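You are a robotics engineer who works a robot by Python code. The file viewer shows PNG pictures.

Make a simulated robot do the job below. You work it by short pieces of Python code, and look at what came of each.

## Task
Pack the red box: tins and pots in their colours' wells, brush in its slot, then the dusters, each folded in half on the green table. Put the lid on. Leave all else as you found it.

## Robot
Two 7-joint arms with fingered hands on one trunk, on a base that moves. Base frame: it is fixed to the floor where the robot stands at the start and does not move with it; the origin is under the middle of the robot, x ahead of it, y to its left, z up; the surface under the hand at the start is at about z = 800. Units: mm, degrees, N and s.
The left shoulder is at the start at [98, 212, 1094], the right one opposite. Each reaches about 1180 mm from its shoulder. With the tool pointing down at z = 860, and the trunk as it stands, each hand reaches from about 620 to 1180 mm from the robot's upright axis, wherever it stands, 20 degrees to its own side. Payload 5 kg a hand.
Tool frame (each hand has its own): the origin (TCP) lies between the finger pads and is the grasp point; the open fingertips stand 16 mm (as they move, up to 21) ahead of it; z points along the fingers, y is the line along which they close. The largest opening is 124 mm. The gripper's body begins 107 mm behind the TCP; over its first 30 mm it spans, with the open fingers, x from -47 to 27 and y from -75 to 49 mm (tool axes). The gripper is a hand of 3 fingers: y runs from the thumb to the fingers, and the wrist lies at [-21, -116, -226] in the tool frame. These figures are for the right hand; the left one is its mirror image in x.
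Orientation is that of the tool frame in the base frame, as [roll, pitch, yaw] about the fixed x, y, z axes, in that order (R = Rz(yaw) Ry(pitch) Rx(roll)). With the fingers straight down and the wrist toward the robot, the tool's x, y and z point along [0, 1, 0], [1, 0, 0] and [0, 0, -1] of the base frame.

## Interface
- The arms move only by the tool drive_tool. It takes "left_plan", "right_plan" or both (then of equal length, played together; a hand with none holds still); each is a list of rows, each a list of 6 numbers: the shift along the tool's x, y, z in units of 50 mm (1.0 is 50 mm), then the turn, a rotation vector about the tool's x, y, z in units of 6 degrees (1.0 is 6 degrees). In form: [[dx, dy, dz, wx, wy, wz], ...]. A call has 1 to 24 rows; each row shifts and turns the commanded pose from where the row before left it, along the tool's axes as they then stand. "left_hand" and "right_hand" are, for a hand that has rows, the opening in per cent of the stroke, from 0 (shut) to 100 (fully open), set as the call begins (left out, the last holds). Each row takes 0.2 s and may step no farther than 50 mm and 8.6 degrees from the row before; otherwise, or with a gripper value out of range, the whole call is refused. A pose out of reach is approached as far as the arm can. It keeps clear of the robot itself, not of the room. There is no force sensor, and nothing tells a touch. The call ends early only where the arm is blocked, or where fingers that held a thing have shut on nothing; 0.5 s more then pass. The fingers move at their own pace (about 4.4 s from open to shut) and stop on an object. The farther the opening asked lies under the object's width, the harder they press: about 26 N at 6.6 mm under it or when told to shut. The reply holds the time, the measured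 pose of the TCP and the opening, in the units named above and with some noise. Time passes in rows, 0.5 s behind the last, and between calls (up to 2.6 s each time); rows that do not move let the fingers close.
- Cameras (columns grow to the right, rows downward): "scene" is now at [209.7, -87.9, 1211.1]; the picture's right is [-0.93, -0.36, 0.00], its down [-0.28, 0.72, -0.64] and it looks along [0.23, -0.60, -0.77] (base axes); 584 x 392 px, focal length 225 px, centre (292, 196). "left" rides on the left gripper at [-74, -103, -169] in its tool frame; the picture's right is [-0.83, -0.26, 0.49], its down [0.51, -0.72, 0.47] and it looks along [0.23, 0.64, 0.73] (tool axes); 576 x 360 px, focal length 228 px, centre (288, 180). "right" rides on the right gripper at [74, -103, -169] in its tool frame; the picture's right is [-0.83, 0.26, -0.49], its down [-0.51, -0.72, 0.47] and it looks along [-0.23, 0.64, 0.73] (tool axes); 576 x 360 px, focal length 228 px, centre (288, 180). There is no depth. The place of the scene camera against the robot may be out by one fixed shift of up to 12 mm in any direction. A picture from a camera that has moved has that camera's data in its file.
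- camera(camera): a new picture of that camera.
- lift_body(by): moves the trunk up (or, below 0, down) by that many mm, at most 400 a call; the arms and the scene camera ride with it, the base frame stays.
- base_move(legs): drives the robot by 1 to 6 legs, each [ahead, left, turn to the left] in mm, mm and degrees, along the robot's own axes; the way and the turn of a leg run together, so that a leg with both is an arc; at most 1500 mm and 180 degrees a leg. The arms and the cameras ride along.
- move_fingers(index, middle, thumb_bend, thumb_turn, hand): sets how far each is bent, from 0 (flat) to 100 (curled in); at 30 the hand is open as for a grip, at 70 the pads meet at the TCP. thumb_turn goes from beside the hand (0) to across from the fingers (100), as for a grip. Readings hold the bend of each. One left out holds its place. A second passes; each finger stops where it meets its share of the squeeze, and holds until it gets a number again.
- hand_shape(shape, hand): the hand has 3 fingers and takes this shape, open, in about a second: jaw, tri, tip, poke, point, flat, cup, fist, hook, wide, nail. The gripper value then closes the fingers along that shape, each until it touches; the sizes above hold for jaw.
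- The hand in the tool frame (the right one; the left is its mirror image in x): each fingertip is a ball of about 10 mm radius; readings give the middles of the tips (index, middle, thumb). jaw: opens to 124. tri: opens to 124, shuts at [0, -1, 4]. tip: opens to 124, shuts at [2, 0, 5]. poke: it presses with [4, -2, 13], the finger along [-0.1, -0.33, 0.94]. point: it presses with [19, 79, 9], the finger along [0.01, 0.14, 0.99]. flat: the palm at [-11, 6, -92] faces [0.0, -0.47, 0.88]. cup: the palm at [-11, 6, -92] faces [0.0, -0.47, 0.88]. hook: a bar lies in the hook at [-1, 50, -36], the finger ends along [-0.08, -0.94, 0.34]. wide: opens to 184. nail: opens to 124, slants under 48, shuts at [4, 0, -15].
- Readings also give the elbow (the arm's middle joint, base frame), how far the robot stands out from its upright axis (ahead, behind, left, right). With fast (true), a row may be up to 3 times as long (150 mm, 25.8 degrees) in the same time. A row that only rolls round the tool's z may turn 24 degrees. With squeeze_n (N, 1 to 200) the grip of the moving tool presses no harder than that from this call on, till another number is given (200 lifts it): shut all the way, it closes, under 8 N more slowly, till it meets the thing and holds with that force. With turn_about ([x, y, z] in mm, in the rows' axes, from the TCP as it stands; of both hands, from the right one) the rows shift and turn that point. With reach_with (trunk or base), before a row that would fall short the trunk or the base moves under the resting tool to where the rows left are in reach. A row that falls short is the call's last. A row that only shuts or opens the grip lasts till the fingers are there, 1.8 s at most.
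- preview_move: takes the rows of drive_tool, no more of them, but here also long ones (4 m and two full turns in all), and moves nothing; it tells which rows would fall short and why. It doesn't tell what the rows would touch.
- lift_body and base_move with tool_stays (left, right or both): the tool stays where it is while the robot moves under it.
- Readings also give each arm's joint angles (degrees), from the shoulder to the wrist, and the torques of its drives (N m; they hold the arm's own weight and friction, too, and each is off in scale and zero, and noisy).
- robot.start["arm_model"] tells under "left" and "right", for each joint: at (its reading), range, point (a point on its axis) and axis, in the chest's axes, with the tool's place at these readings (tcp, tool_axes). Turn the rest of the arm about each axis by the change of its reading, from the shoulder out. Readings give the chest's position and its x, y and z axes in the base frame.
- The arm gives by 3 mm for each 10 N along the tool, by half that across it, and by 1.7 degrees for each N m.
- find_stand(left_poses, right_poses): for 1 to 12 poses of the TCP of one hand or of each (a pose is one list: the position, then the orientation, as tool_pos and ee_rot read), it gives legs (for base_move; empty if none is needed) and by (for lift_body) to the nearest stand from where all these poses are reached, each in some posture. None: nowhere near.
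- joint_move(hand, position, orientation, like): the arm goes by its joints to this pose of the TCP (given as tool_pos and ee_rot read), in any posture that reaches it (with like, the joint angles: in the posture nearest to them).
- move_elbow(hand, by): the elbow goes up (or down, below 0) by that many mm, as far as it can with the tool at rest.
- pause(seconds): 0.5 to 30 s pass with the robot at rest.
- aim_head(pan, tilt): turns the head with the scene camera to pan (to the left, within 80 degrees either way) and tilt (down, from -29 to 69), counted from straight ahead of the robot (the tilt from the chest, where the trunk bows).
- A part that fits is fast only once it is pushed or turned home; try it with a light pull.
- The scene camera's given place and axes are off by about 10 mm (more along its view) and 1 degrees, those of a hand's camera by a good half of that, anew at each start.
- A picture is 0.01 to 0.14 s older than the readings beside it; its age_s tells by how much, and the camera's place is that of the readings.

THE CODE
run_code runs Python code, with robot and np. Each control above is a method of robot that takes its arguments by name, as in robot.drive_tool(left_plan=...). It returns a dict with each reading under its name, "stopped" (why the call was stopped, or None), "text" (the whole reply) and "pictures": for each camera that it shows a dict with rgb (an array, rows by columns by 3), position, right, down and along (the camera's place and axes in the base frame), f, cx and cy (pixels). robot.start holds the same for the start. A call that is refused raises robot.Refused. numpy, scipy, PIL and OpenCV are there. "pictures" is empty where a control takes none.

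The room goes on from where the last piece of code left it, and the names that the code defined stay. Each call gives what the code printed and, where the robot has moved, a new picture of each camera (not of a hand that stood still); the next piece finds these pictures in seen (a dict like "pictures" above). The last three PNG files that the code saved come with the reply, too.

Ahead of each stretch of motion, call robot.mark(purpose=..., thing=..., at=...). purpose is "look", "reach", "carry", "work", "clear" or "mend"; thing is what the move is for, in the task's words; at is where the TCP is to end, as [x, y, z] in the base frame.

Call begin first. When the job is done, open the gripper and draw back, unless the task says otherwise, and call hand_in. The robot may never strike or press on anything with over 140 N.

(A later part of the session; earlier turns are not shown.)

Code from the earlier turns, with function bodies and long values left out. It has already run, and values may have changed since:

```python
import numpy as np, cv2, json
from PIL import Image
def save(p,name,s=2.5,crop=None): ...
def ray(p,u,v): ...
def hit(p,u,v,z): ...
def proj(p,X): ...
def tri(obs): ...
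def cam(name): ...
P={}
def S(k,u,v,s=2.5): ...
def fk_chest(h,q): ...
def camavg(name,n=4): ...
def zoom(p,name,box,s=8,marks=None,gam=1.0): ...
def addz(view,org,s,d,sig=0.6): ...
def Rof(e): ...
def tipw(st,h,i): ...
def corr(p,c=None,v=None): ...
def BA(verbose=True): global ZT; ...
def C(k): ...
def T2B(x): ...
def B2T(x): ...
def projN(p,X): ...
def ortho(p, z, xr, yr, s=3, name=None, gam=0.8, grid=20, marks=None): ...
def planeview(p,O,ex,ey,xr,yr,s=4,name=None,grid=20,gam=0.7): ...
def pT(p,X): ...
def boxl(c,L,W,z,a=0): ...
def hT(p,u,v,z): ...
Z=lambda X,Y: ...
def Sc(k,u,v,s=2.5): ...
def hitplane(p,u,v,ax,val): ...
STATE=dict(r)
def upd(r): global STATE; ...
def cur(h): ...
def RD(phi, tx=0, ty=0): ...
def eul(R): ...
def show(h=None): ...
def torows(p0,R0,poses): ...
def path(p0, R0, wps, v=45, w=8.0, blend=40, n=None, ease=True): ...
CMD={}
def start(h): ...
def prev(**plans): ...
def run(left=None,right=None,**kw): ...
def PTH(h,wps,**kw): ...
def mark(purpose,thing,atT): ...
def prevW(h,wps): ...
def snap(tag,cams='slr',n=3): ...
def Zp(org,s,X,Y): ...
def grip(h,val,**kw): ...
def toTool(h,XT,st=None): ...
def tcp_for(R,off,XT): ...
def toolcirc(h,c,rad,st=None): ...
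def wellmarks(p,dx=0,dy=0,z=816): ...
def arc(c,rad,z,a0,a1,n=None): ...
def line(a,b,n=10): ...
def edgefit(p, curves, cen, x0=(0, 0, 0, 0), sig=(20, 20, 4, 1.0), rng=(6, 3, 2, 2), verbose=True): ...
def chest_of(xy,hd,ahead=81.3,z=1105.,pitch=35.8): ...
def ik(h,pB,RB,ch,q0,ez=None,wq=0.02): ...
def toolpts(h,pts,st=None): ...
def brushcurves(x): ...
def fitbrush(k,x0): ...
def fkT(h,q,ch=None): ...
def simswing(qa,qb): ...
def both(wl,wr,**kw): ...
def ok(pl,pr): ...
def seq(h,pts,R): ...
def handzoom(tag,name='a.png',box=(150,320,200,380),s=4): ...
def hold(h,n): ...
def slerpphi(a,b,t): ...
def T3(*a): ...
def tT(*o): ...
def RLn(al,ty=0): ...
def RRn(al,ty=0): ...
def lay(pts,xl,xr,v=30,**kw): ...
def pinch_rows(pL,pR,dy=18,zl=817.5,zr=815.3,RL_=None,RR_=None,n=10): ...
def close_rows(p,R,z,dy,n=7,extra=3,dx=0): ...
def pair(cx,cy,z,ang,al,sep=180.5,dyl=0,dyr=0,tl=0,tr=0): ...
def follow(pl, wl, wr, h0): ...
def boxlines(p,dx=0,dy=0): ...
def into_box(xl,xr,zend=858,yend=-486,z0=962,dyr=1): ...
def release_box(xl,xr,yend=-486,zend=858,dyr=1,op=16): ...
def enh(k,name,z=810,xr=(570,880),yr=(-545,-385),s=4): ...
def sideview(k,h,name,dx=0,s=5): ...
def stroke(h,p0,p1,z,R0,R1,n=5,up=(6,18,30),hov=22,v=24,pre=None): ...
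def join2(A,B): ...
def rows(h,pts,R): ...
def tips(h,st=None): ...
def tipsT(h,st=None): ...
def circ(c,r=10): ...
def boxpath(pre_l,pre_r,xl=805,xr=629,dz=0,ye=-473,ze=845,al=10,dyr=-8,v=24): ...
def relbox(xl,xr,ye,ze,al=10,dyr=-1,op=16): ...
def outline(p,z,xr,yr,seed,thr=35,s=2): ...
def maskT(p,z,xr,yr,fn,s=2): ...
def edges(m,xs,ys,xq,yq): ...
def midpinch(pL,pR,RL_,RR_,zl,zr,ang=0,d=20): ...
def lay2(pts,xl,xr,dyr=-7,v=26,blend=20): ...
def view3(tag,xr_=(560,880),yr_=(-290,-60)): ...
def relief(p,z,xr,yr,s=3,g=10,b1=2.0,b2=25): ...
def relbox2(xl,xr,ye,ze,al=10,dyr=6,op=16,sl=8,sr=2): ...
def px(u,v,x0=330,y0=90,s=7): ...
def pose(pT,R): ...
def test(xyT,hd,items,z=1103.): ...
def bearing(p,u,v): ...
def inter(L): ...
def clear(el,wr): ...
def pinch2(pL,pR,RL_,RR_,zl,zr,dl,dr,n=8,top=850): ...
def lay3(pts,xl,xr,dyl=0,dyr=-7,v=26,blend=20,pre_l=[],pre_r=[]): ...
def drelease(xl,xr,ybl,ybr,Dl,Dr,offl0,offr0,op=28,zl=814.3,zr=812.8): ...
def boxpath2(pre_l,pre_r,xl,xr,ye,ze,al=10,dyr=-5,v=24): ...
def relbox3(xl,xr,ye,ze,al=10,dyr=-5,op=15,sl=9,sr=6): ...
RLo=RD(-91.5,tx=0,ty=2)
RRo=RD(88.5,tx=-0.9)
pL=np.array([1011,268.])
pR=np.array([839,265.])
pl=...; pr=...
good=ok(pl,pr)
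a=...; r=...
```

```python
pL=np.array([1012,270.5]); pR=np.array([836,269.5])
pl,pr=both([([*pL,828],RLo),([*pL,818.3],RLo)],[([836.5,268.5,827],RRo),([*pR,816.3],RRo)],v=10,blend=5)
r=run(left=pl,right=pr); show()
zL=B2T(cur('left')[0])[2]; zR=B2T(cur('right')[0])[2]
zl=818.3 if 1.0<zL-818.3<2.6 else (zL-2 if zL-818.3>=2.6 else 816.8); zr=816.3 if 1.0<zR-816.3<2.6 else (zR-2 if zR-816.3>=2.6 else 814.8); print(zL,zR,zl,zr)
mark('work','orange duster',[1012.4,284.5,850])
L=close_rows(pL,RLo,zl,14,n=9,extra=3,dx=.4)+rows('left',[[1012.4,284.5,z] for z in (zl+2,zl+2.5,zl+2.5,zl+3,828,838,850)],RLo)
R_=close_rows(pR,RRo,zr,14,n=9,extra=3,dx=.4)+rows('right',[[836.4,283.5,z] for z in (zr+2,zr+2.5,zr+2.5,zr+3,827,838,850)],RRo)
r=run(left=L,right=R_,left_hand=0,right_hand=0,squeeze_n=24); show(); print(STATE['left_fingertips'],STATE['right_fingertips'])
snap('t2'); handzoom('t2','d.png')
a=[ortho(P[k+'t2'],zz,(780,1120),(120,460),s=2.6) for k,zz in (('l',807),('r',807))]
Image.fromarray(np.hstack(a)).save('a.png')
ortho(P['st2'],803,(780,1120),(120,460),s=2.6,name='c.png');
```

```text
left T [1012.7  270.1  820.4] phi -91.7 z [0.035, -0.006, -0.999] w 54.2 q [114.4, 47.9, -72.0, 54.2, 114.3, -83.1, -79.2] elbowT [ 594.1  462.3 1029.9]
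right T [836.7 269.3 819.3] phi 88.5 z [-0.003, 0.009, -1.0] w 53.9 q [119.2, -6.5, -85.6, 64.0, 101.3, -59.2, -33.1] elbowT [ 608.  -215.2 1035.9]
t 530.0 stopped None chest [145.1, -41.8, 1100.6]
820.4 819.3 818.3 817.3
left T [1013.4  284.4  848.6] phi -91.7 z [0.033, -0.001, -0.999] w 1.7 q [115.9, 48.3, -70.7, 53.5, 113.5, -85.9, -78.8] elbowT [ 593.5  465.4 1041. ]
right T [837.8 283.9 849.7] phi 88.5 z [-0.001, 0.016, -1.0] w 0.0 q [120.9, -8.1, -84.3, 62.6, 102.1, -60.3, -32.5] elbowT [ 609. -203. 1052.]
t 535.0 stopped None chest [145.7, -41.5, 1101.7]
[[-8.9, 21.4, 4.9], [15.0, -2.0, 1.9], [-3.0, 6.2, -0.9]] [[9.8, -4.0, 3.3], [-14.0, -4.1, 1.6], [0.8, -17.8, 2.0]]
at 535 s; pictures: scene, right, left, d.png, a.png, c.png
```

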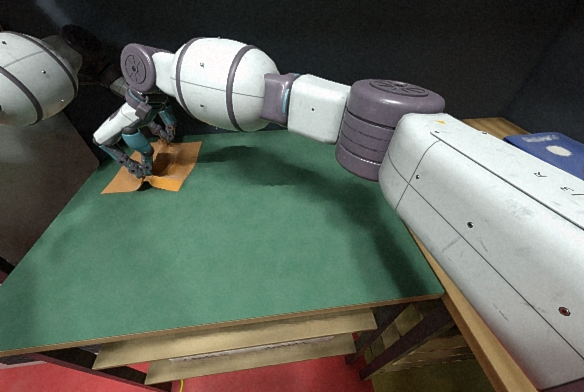

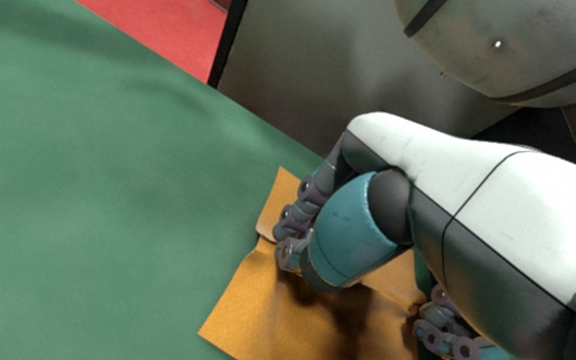

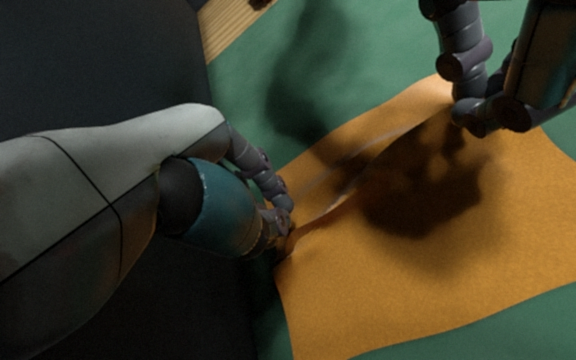

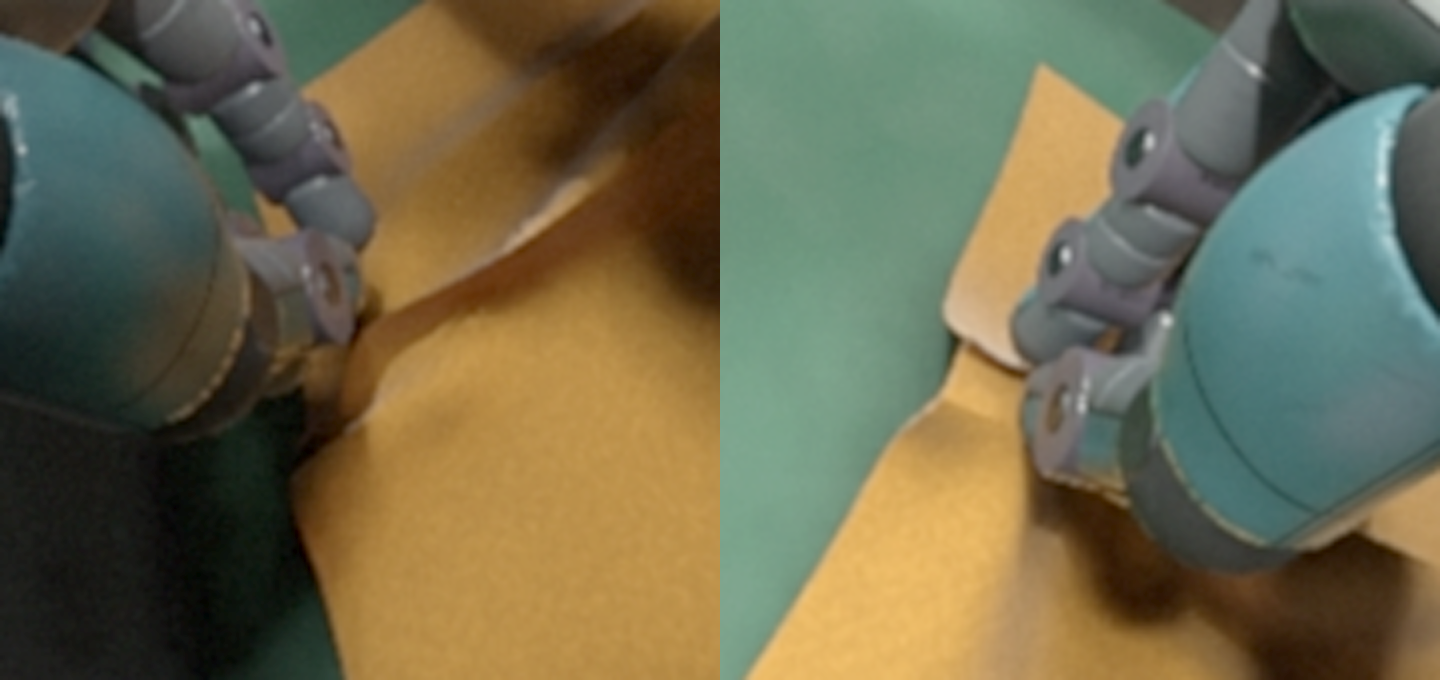

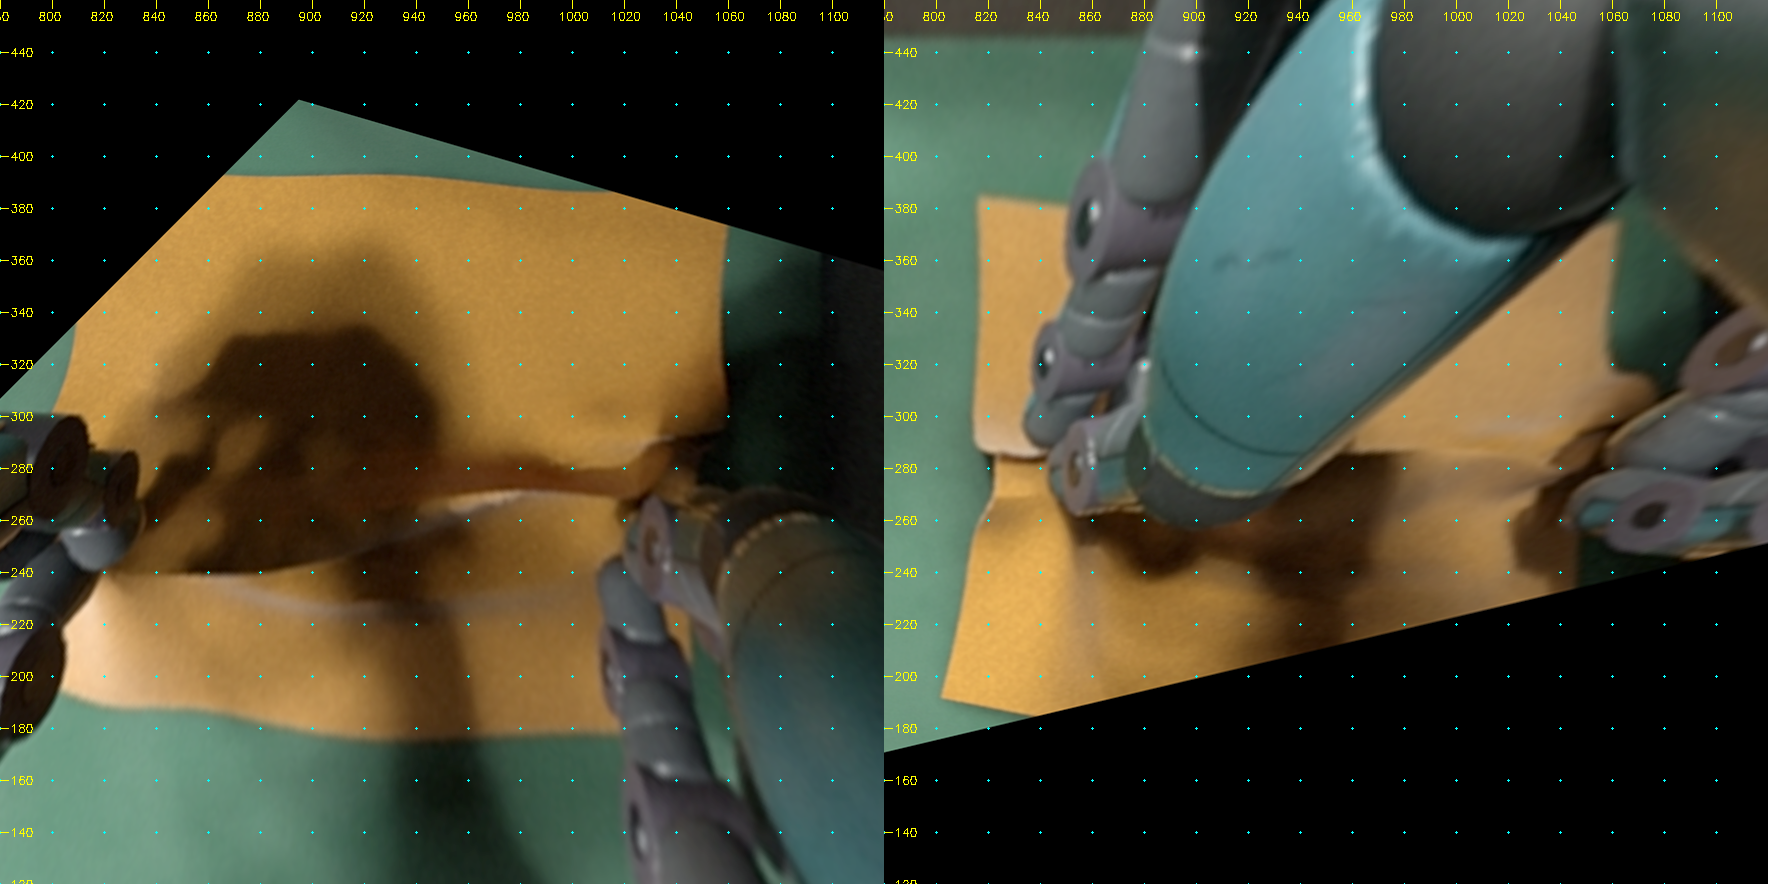

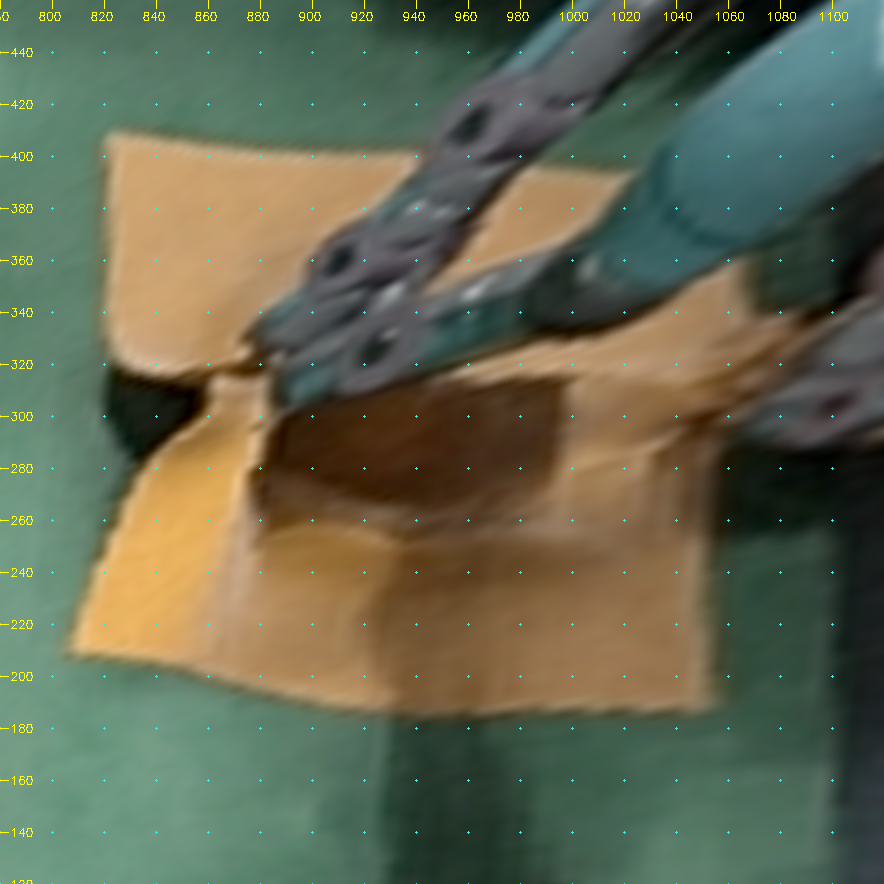

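```python
RLo=RD(-94,tx=-0.2); RRo=RD(86,tx=-1.0)
pL=np.array([1006,276.]); pR=np.array([836,283.])
mark('mend','orange duster',[*pL,819.3])
L=[(T2B([x,y,z]),RD(a,tx=-.2,ty=t)) for x,y,z,a,t in ((1012,283,848,-92,1.6),(1010.5,281,847,-92.5,1.2),(1009,279,846,-93,.8),(1007.5,277.5,844,-93.5,.4),(1006.5,276.5,840,-94,0))]+rows('left',[[*pL,z] for z in (834,826,820.5,819.3)],RLo)
R_=[(T2B([836.2,283.3,z]),RD(a,tx=-1)) for z,a in ((849,88),(848,87.5),(846,87),(843,86.5),(839,86))]+rows('right',[[*pR,z] for z in (832,825,819,817.6)],RRo)
r=run(left=L,right=R_,left_hand=29,right_hand=23); show()
snap('t3'); handzoom('t3','a.png')
mark('work','orange duster',[*pL,850])
L=close_rows(pL,RLo,819.3,0,n=6,extra=2)+rows('left',[[*pL,z] for z in (820.5,821,821.5,828,838,850)],RLo)
R_=close_rows(pR,RRo,817.6,0,n=6,extra=2)+rows('right',[[*pR,z] for z in (819,819.5,820,827,838,850)],RRo)
r=run(left=L,right=R_,left_hand=0,right_hand=0,squeeze_n=25); show(); print(STATE['left_fingertips'],STATE['right_fingertips'])
snap('t4'); handzoom('t4','d.png')
ortho(P['st4'],803,(780,1120),(120,460),s=2.6,name='c.png');
```

```text
left T [1006.3  274.8  820.3] phi -94.0 z [-0.001, -0.009, -1.0] w 37.4 q [114.8, 47.1, -72.6, 51.9, 115.5, -86.6, -81.4] elbowT [ 598.1  455.9 1032. ]
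right T [836.9 283.2 819.2] phi 86.3 z [0.001, 0.014, -1.0] w 30.7 q [119.6, -7.5, -86.5, 63.8, 100.3, -57.2, -30.0] elbowT [ 608.7 -207.2 1038.9]
t 537.3 stopped None chest [145.1, -41.9, 1101.1]
left T [1006.5  275.1  848. ] phi -94.0 z [-0.0, -0.007, -1.0] w 0.0 q [116.5, 47.2, -71.6, 52.3, 114.7, -88.4, -79.7] elbowT [ 599.1  457.3 1042.1]
right T [837.6 283.  849.6] phi 86.1 z [-0.001, 0.016, -1.0] w 0.0 q [121.2, -7.4, -84.8, 64.2, 100.6, -59.1, -29.0] elbowT [ 609.9 -207.8 1053. ]
t 543.1 stopped None chest [145.9, -41.6, 1101.1]
[[-8.7, 20.9, 4.0], [15.7, 1.4, 4.3], [-4.4, -0.8, 2.7]] [[5.2, 6.4, 4.6], [-15.8, 1.9, 5.1], [-2.0, -9.4, 3.9]]
at 543 s; pictures: scene, left, a.png, d.png, c.png
```

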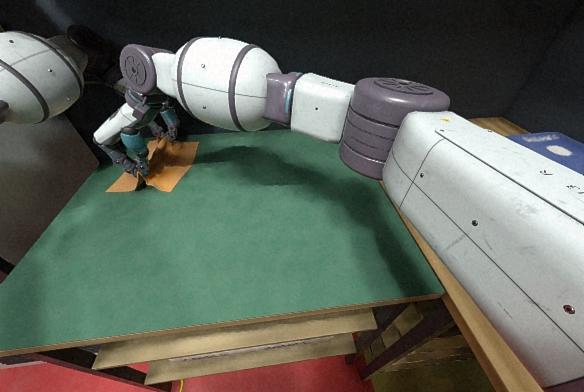

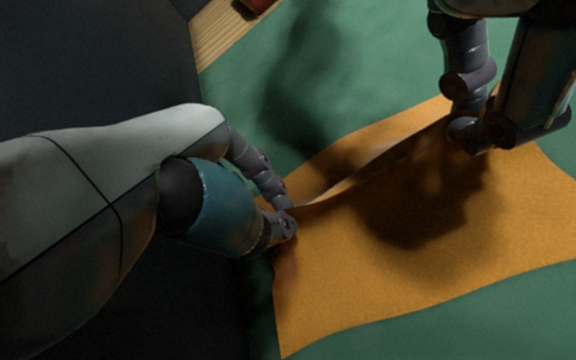

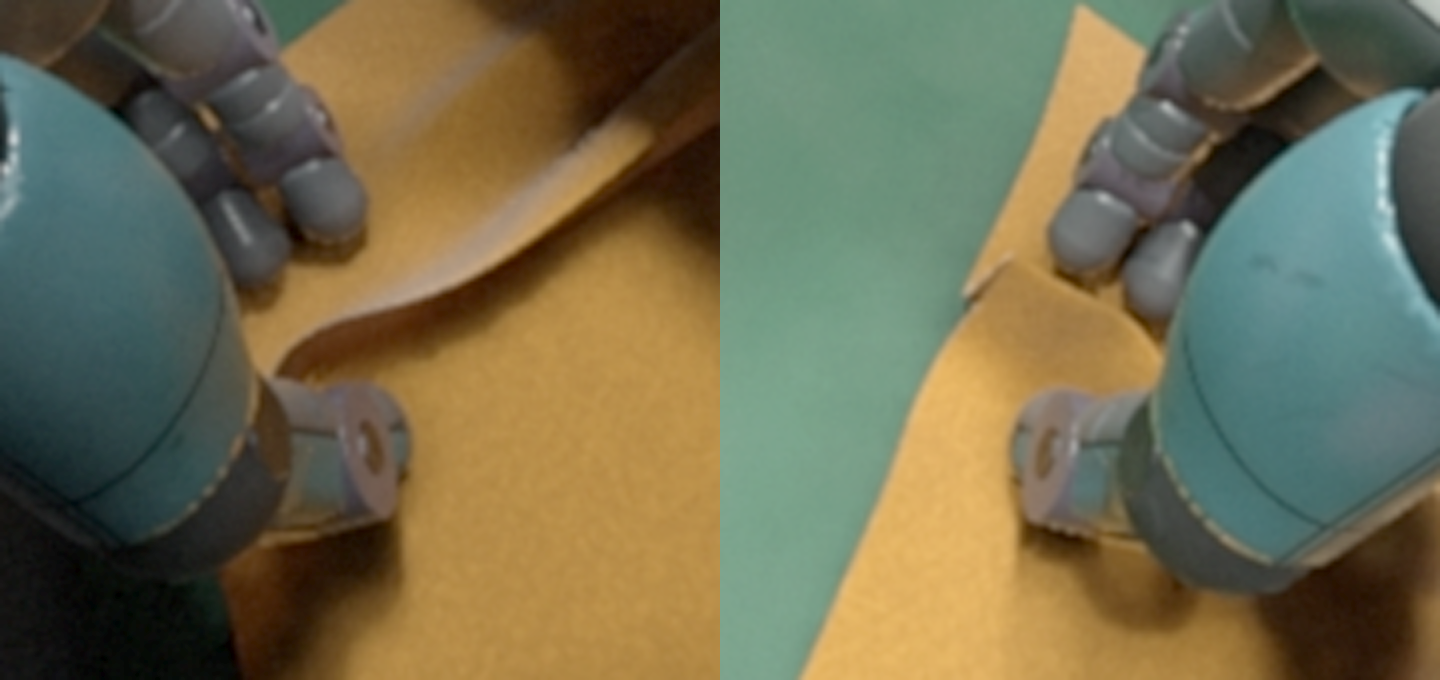

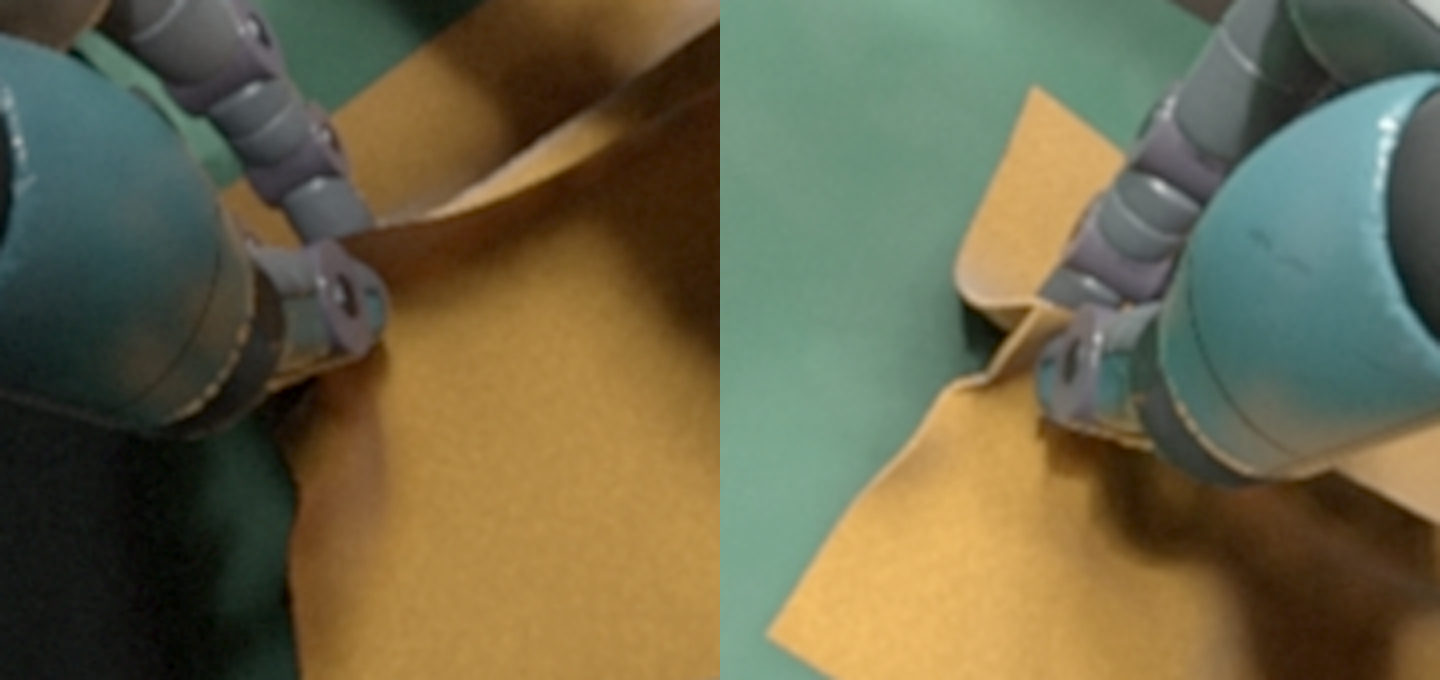

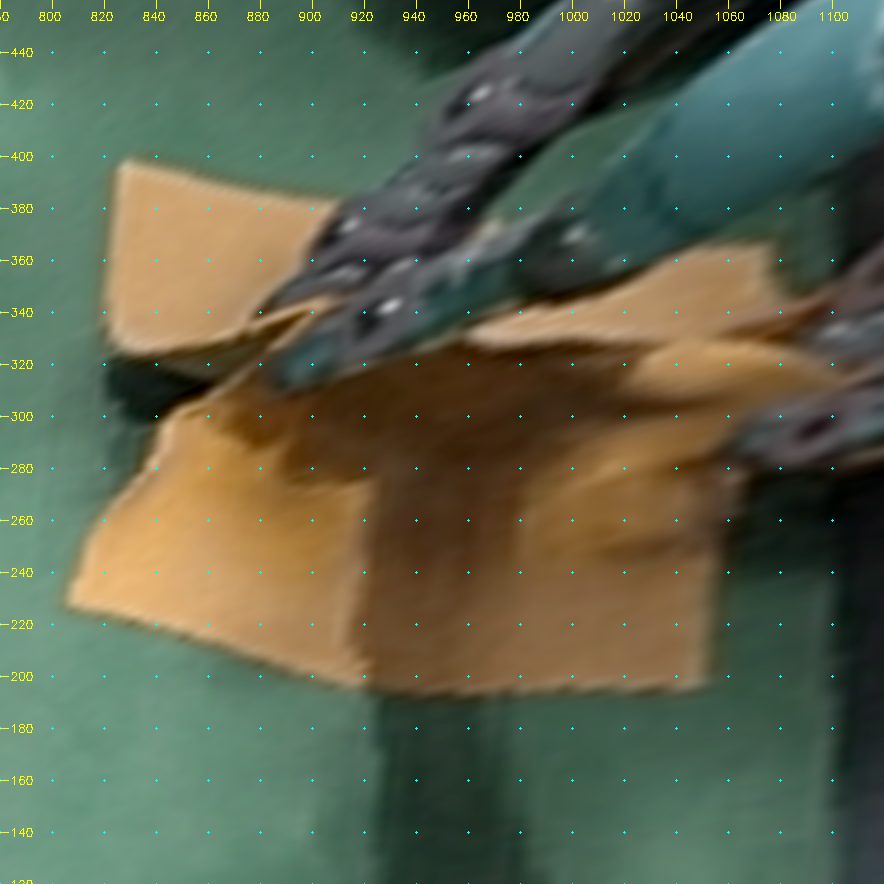

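```python
import inspect
show()
```

```text
left T [1006.5  275.1  848. ] phi -94.0 z [-0.0, -0.007, -1.0] w 0.0 q [116.5, 47.2, -71.6, 52.3, 114.7, -88.4, -79.7] elbowT [ 599.1  457.3 1042.1]
right T [837.6 283.  849.6] phi 86.1 z [-0.001, 0.016, -1.0] w 0.0 q [121.2, -7.4, -84.8, 64.2, 100.6, -59.1, -29.0] elbowT [ 609.9 -207.8 1053. ]
t 543.1 stopped None chest [145.9, -41.6, 1101.1]
at 543 s; pictures: none, as the robot has not moved
```

```python
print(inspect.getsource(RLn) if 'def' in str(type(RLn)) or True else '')
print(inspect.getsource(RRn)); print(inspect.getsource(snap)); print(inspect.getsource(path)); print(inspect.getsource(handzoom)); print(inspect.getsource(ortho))
snap('o1')
Image.fromarray(P['so1']['rgb']).resize((1168,784),Image.LANCZOS).save('a.png')
handzoom('o1','d.png')
```

```text
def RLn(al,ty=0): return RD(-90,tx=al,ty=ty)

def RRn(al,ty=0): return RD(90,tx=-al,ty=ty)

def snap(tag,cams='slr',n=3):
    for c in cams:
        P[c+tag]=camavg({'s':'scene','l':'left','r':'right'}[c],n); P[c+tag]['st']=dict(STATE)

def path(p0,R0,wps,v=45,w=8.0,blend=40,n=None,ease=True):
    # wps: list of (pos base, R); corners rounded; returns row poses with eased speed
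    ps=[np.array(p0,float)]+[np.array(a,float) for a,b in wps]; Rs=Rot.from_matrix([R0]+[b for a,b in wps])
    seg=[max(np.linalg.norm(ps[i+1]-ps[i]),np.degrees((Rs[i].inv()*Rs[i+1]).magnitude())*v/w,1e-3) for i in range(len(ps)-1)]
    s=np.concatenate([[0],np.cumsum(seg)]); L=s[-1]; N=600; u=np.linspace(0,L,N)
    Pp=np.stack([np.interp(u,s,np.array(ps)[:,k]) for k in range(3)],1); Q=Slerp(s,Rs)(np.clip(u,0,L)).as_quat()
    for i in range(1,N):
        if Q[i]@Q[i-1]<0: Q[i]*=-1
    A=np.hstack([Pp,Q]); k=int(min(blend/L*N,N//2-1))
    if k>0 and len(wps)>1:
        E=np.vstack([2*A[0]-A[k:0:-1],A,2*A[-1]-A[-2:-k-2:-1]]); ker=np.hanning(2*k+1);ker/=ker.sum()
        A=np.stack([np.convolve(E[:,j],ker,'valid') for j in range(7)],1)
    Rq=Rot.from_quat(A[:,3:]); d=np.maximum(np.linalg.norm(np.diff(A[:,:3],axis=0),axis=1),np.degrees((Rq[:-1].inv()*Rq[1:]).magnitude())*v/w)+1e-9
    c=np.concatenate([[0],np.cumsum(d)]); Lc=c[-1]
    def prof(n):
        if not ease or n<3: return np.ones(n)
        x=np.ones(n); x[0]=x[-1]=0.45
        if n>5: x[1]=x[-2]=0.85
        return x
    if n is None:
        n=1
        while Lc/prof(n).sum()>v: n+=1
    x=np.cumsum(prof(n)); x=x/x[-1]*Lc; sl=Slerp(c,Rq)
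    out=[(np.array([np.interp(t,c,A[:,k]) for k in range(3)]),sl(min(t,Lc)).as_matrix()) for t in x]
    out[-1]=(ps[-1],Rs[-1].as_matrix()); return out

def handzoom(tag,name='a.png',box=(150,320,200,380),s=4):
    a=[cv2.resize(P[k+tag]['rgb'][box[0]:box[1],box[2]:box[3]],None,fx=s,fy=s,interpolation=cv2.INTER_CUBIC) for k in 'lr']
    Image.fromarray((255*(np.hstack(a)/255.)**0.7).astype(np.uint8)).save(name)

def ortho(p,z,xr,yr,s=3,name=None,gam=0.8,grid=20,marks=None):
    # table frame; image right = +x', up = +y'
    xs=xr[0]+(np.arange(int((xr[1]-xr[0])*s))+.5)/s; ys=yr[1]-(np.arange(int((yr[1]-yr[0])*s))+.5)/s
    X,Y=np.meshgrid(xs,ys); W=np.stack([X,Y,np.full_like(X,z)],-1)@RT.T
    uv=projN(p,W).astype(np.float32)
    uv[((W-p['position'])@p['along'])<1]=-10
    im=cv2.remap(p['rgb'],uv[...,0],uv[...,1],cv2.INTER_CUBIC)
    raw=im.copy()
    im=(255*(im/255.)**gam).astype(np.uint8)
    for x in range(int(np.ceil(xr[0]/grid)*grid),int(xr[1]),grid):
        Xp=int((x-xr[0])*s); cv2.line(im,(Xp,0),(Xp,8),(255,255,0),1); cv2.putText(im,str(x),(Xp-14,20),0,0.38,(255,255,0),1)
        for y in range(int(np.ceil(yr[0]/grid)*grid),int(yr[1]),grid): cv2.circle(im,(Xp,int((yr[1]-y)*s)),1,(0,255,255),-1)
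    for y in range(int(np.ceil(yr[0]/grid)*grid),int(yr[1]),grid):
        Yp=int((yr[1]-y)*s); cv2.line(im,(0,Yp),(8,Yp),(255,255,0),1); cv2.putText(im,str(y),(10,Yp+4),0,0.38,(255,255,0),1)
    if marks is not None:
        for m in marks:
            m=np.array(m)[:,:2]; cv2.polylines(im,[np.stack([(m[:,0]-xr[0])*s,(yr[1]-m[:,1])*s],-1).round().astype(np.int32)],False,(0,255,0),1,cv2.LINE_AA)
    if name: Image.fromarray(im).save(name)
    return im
at 543 s; pictures: a.png, d.png
```

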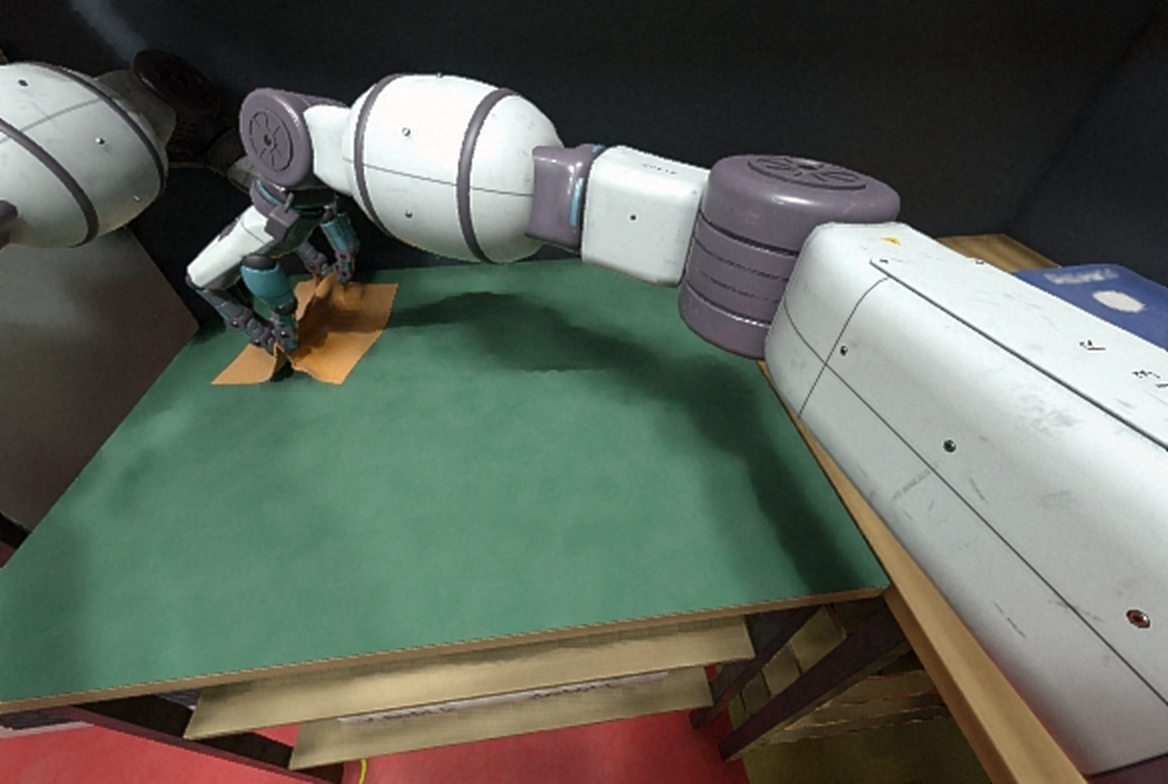

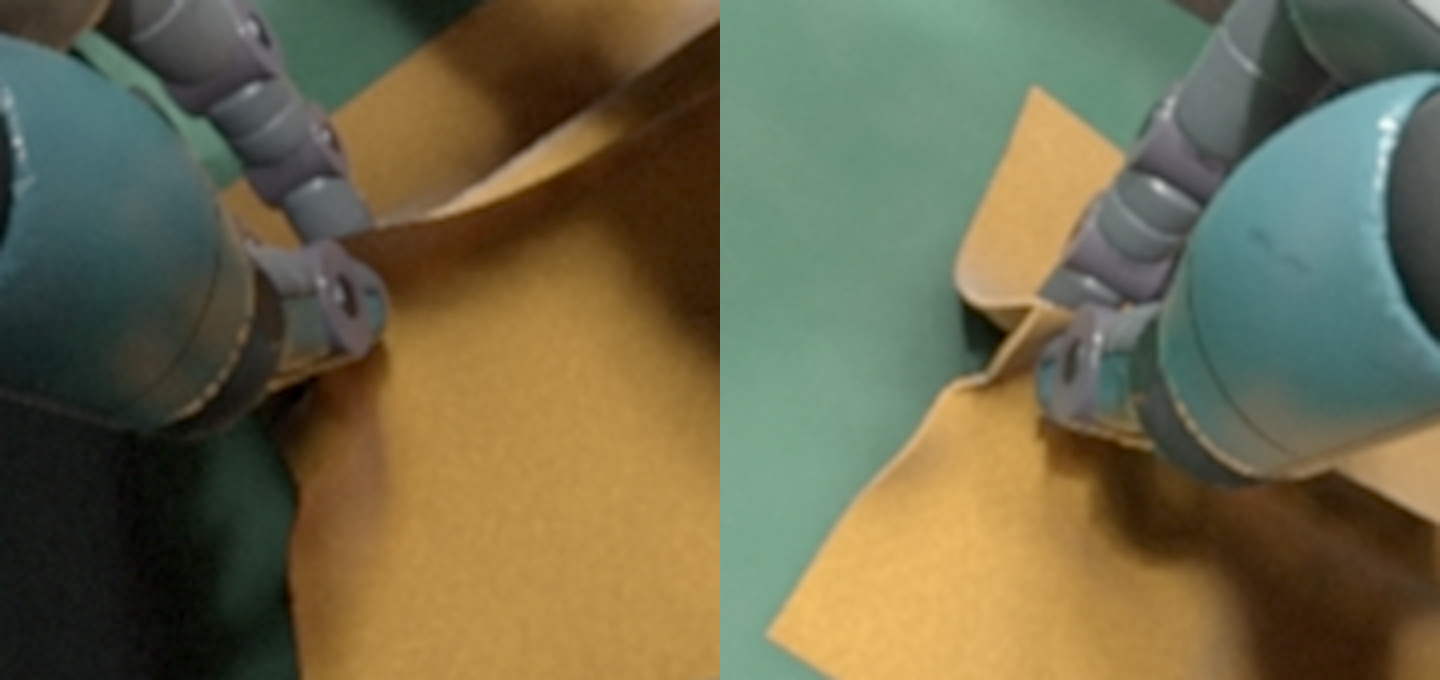

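```python
xl,xr=795,628
wl=[([1005.5,275,900],RD(-94,tx=0)),([995,268,942],RD(-93.5,tx=0)),([xl+20,125,945],RLn(0)),([xl,90,938],RLn(0))]
wr=[([838.2,283,901],RD(86,tx=0)),([827.7,274,942],RD(86.5,tx=0)),([xr+20,110,945],RRn(0)),([xr,74,938],RRn(0))]
pl=PTH('left',wl,v=24,blend=25); pr=follow(pl,wl,wr,(B2T(start('left')[0]),B2T(start('right')[0])))
print(len(pl),ok(pl,pr))
for a,b in zip(pl,pr):
    A,B=B2T(a[0]),B2T(b[0]); print(A.round(0),B.round(0),np.linalg.norm(A+[0,-10,0]-(B+[0,7,0])).round(1))
if ok(pl,pr):
    mark('work','orange duster',[xl,90,938])
    run(left=pl,right=pr,left_hand=0,right_hand=0,squeeze_n=25); show(); print(STATE['left_fingertips'],STATE['right_fingertips'])
    snap('o2'); Image.fromarray(P['so2']['rgb']).resize((1168,784),Image.LANCZOS).save('a.png'); handzoom('o2','d.png')
```

```text
17 True
[1006.  276.  860.] [836. 283. 861.] 171.2
[1006.  275.  880.] [837. 283. 881.] 170.2
[1004.  274.  903.] [837. 282. 904.] 169.1
[999. 271. 925.] [832. 278. 926.] 169.0
[988. 262. 941.] [820. 267. 941.] 168.7
[969. 248. 942.] [802. 251. 942.] 168.5
[951. 233. 943.] [784. 234. 943.] 168.2
[933. 219. 943.] [766. 218. 943.] 167.9
[915. 205. 943.] [748. 201. 943.] 167.7
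[897. 190. 944.] [730. 185. 944.] 167.5
[879. 176. 944.] [712. 168. 944.] 167.4
[861. 162. 944.] [694. 152. 944.] 167.2
[843. 147. 945.] [676. 135. 945.] 167.1
[825. 133. 945.] [658. 119. 945.] 167.0
[810. 116. 943.] [643. 100. 943.] 167.0
[800.  99. 940.] [633.  83. 940.] 167.0
[795.  90. 938.] [628.  74. 938.] 167.0
left T [795.7  89.9 936.6] phi -90.4 z [0.0, 0.002, -1.0] w 0.0 q [118.9, 59.3, -71.8, 104.6, 111.2, -72.6, -36.9] elbowT [ 537.2  534.4 1066.2]
right T [629.4  74.1 937.3] phi 90.0 z [0.002, 0.002, -1.0] w 0.0 q [129.5, 25.3, -84.4, 115.1, 102.4, -58.4, -10.9] elbowT [ 543.4 -470.  1120.1]
t 547.0 stopped None chest [145.9, -41.5, 1101.2]
[[-8.7, 20.9, 4.0], [15.7, 1.4, 4.3], [-4.4, -0.8, 2.7]] [[5.2, 6.4, 4.6], [-15.8, 1.9, 5.1], [-2.0, -9.4, 3.9]]
at 548 s; pictures: scene, right, left, a.png, d.png
```

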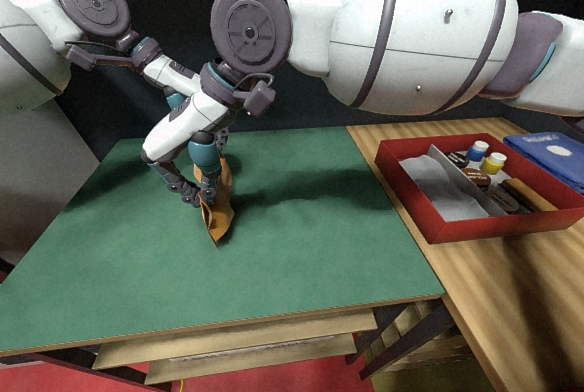

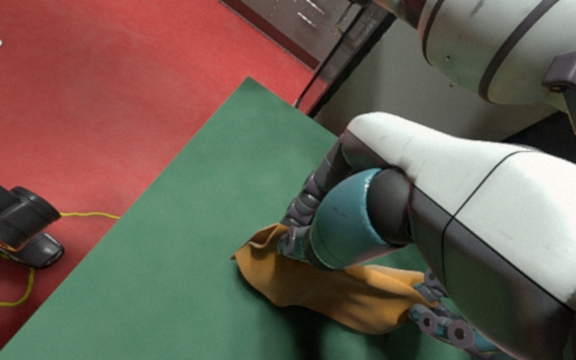

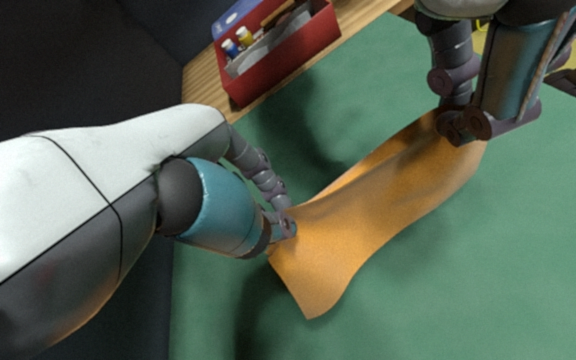

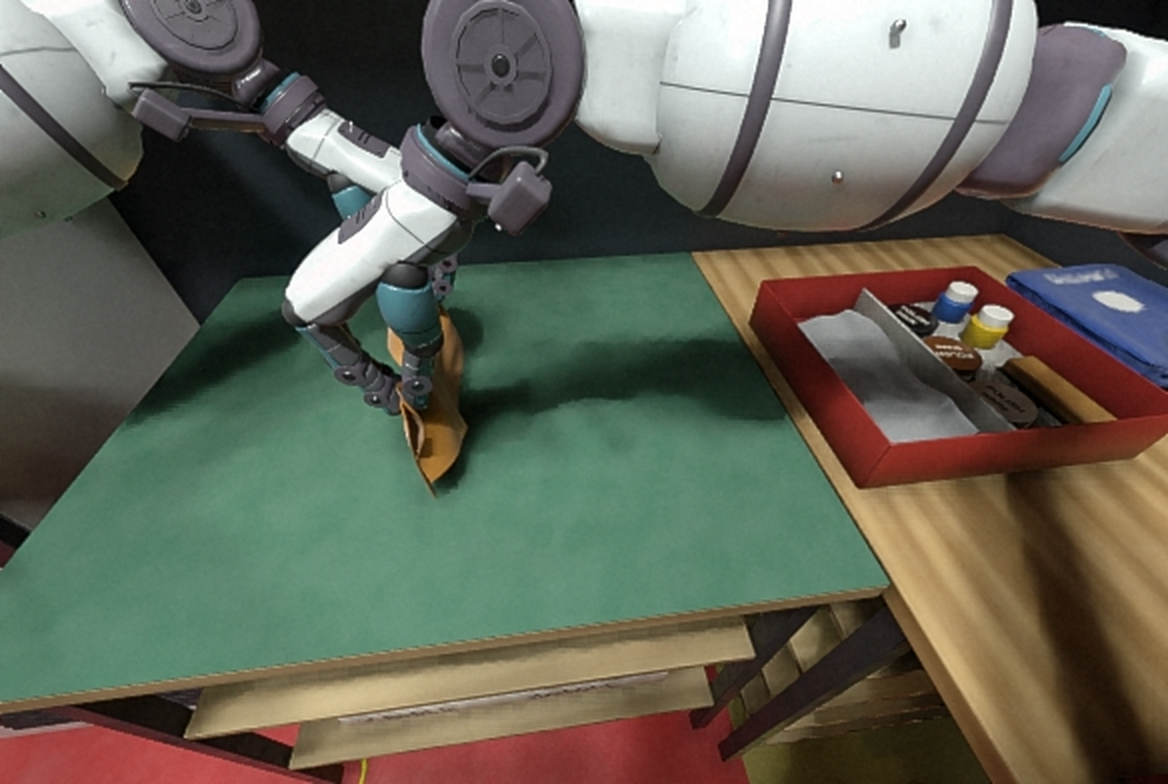

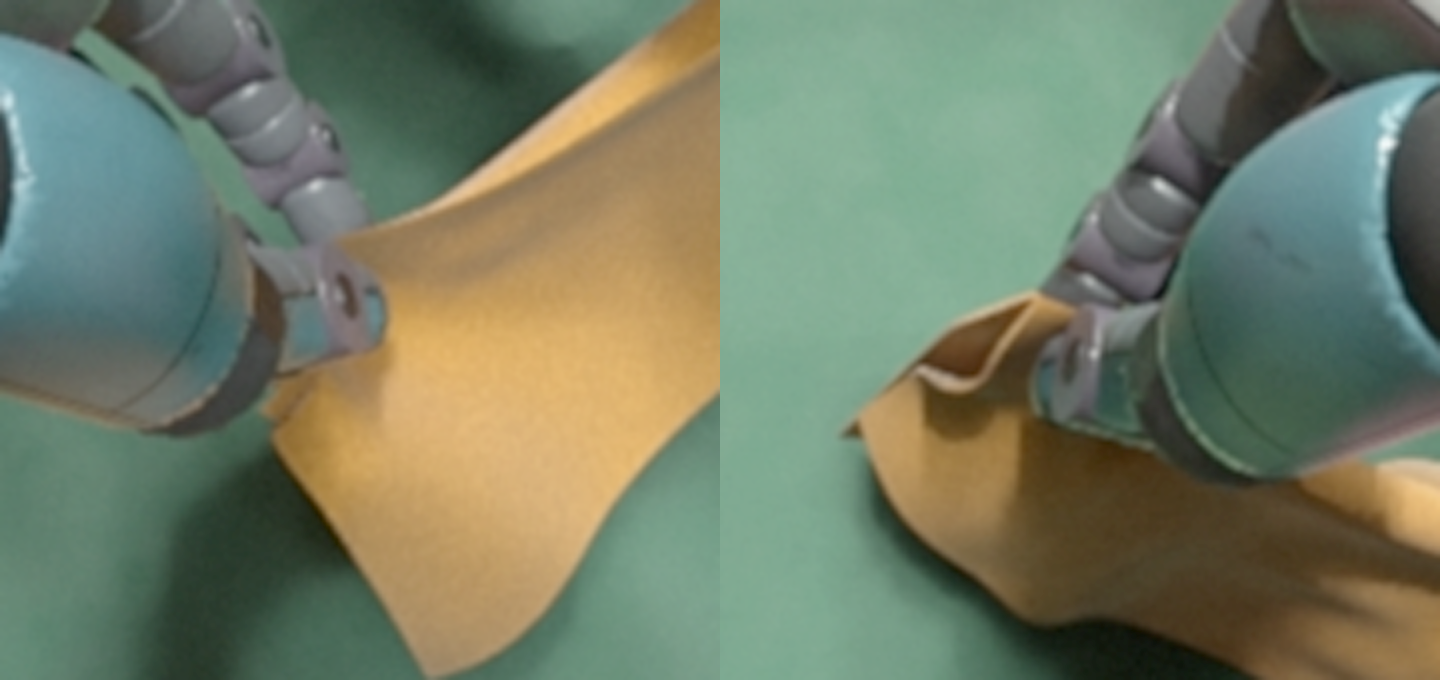

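```python
pts=[(55,922,0),(-15,897,6),(-105,870,13),(-172,848,12),(-202,833,4),(-212,828,0)]
pl,pr=lay3(pts,xl,xr,dyl=10,dyr=-6,v=24)
print(len(pl))
if ok(pl,pr):
    mark('work','orange duster',[xl,-202,828])
    run(left=pl,right=pr,left_hand=0,right_hand=0,squeeze_n=25); show(); print(STATE['left_fingertips'],STATE['right_fingertips'])
    snap('o3'); view3('o3')
```

```text
15
left T [ 795.4 -202.5  827.1] phi -90.0 z [-0.002, 0.003, -1.0] w 0.0 q [115.5, 29.8, -80.3, 94.8, 92.7, -60.0, -19.0] elbowT [ 657.1  324.8 1017.9]
right T [ 629.6 -216.9  827.6] phi 90.1 z [-0.002, -0.003, -1.0] w 0.0 q [115.0, 57.6, -81.6, 118.6, 109.4, -64.2, -44.4] elbowT [ 345.1 -652.2 1040.9]
t 551.4 stopped None chest [145.5, -41.6, 1102.3]
[[-8.7, 20.9, 4.0], [16.1, 0.1, 4.2], [-4.4, -0.8, 2.7]] [[5.2, 6.4, 4.6], [-15.8, 1.9, 5.1], [-2.0, -9.4, 3.9]]
at 551 s; pictures: scene, right, left, a.png, c.png, d.png
```

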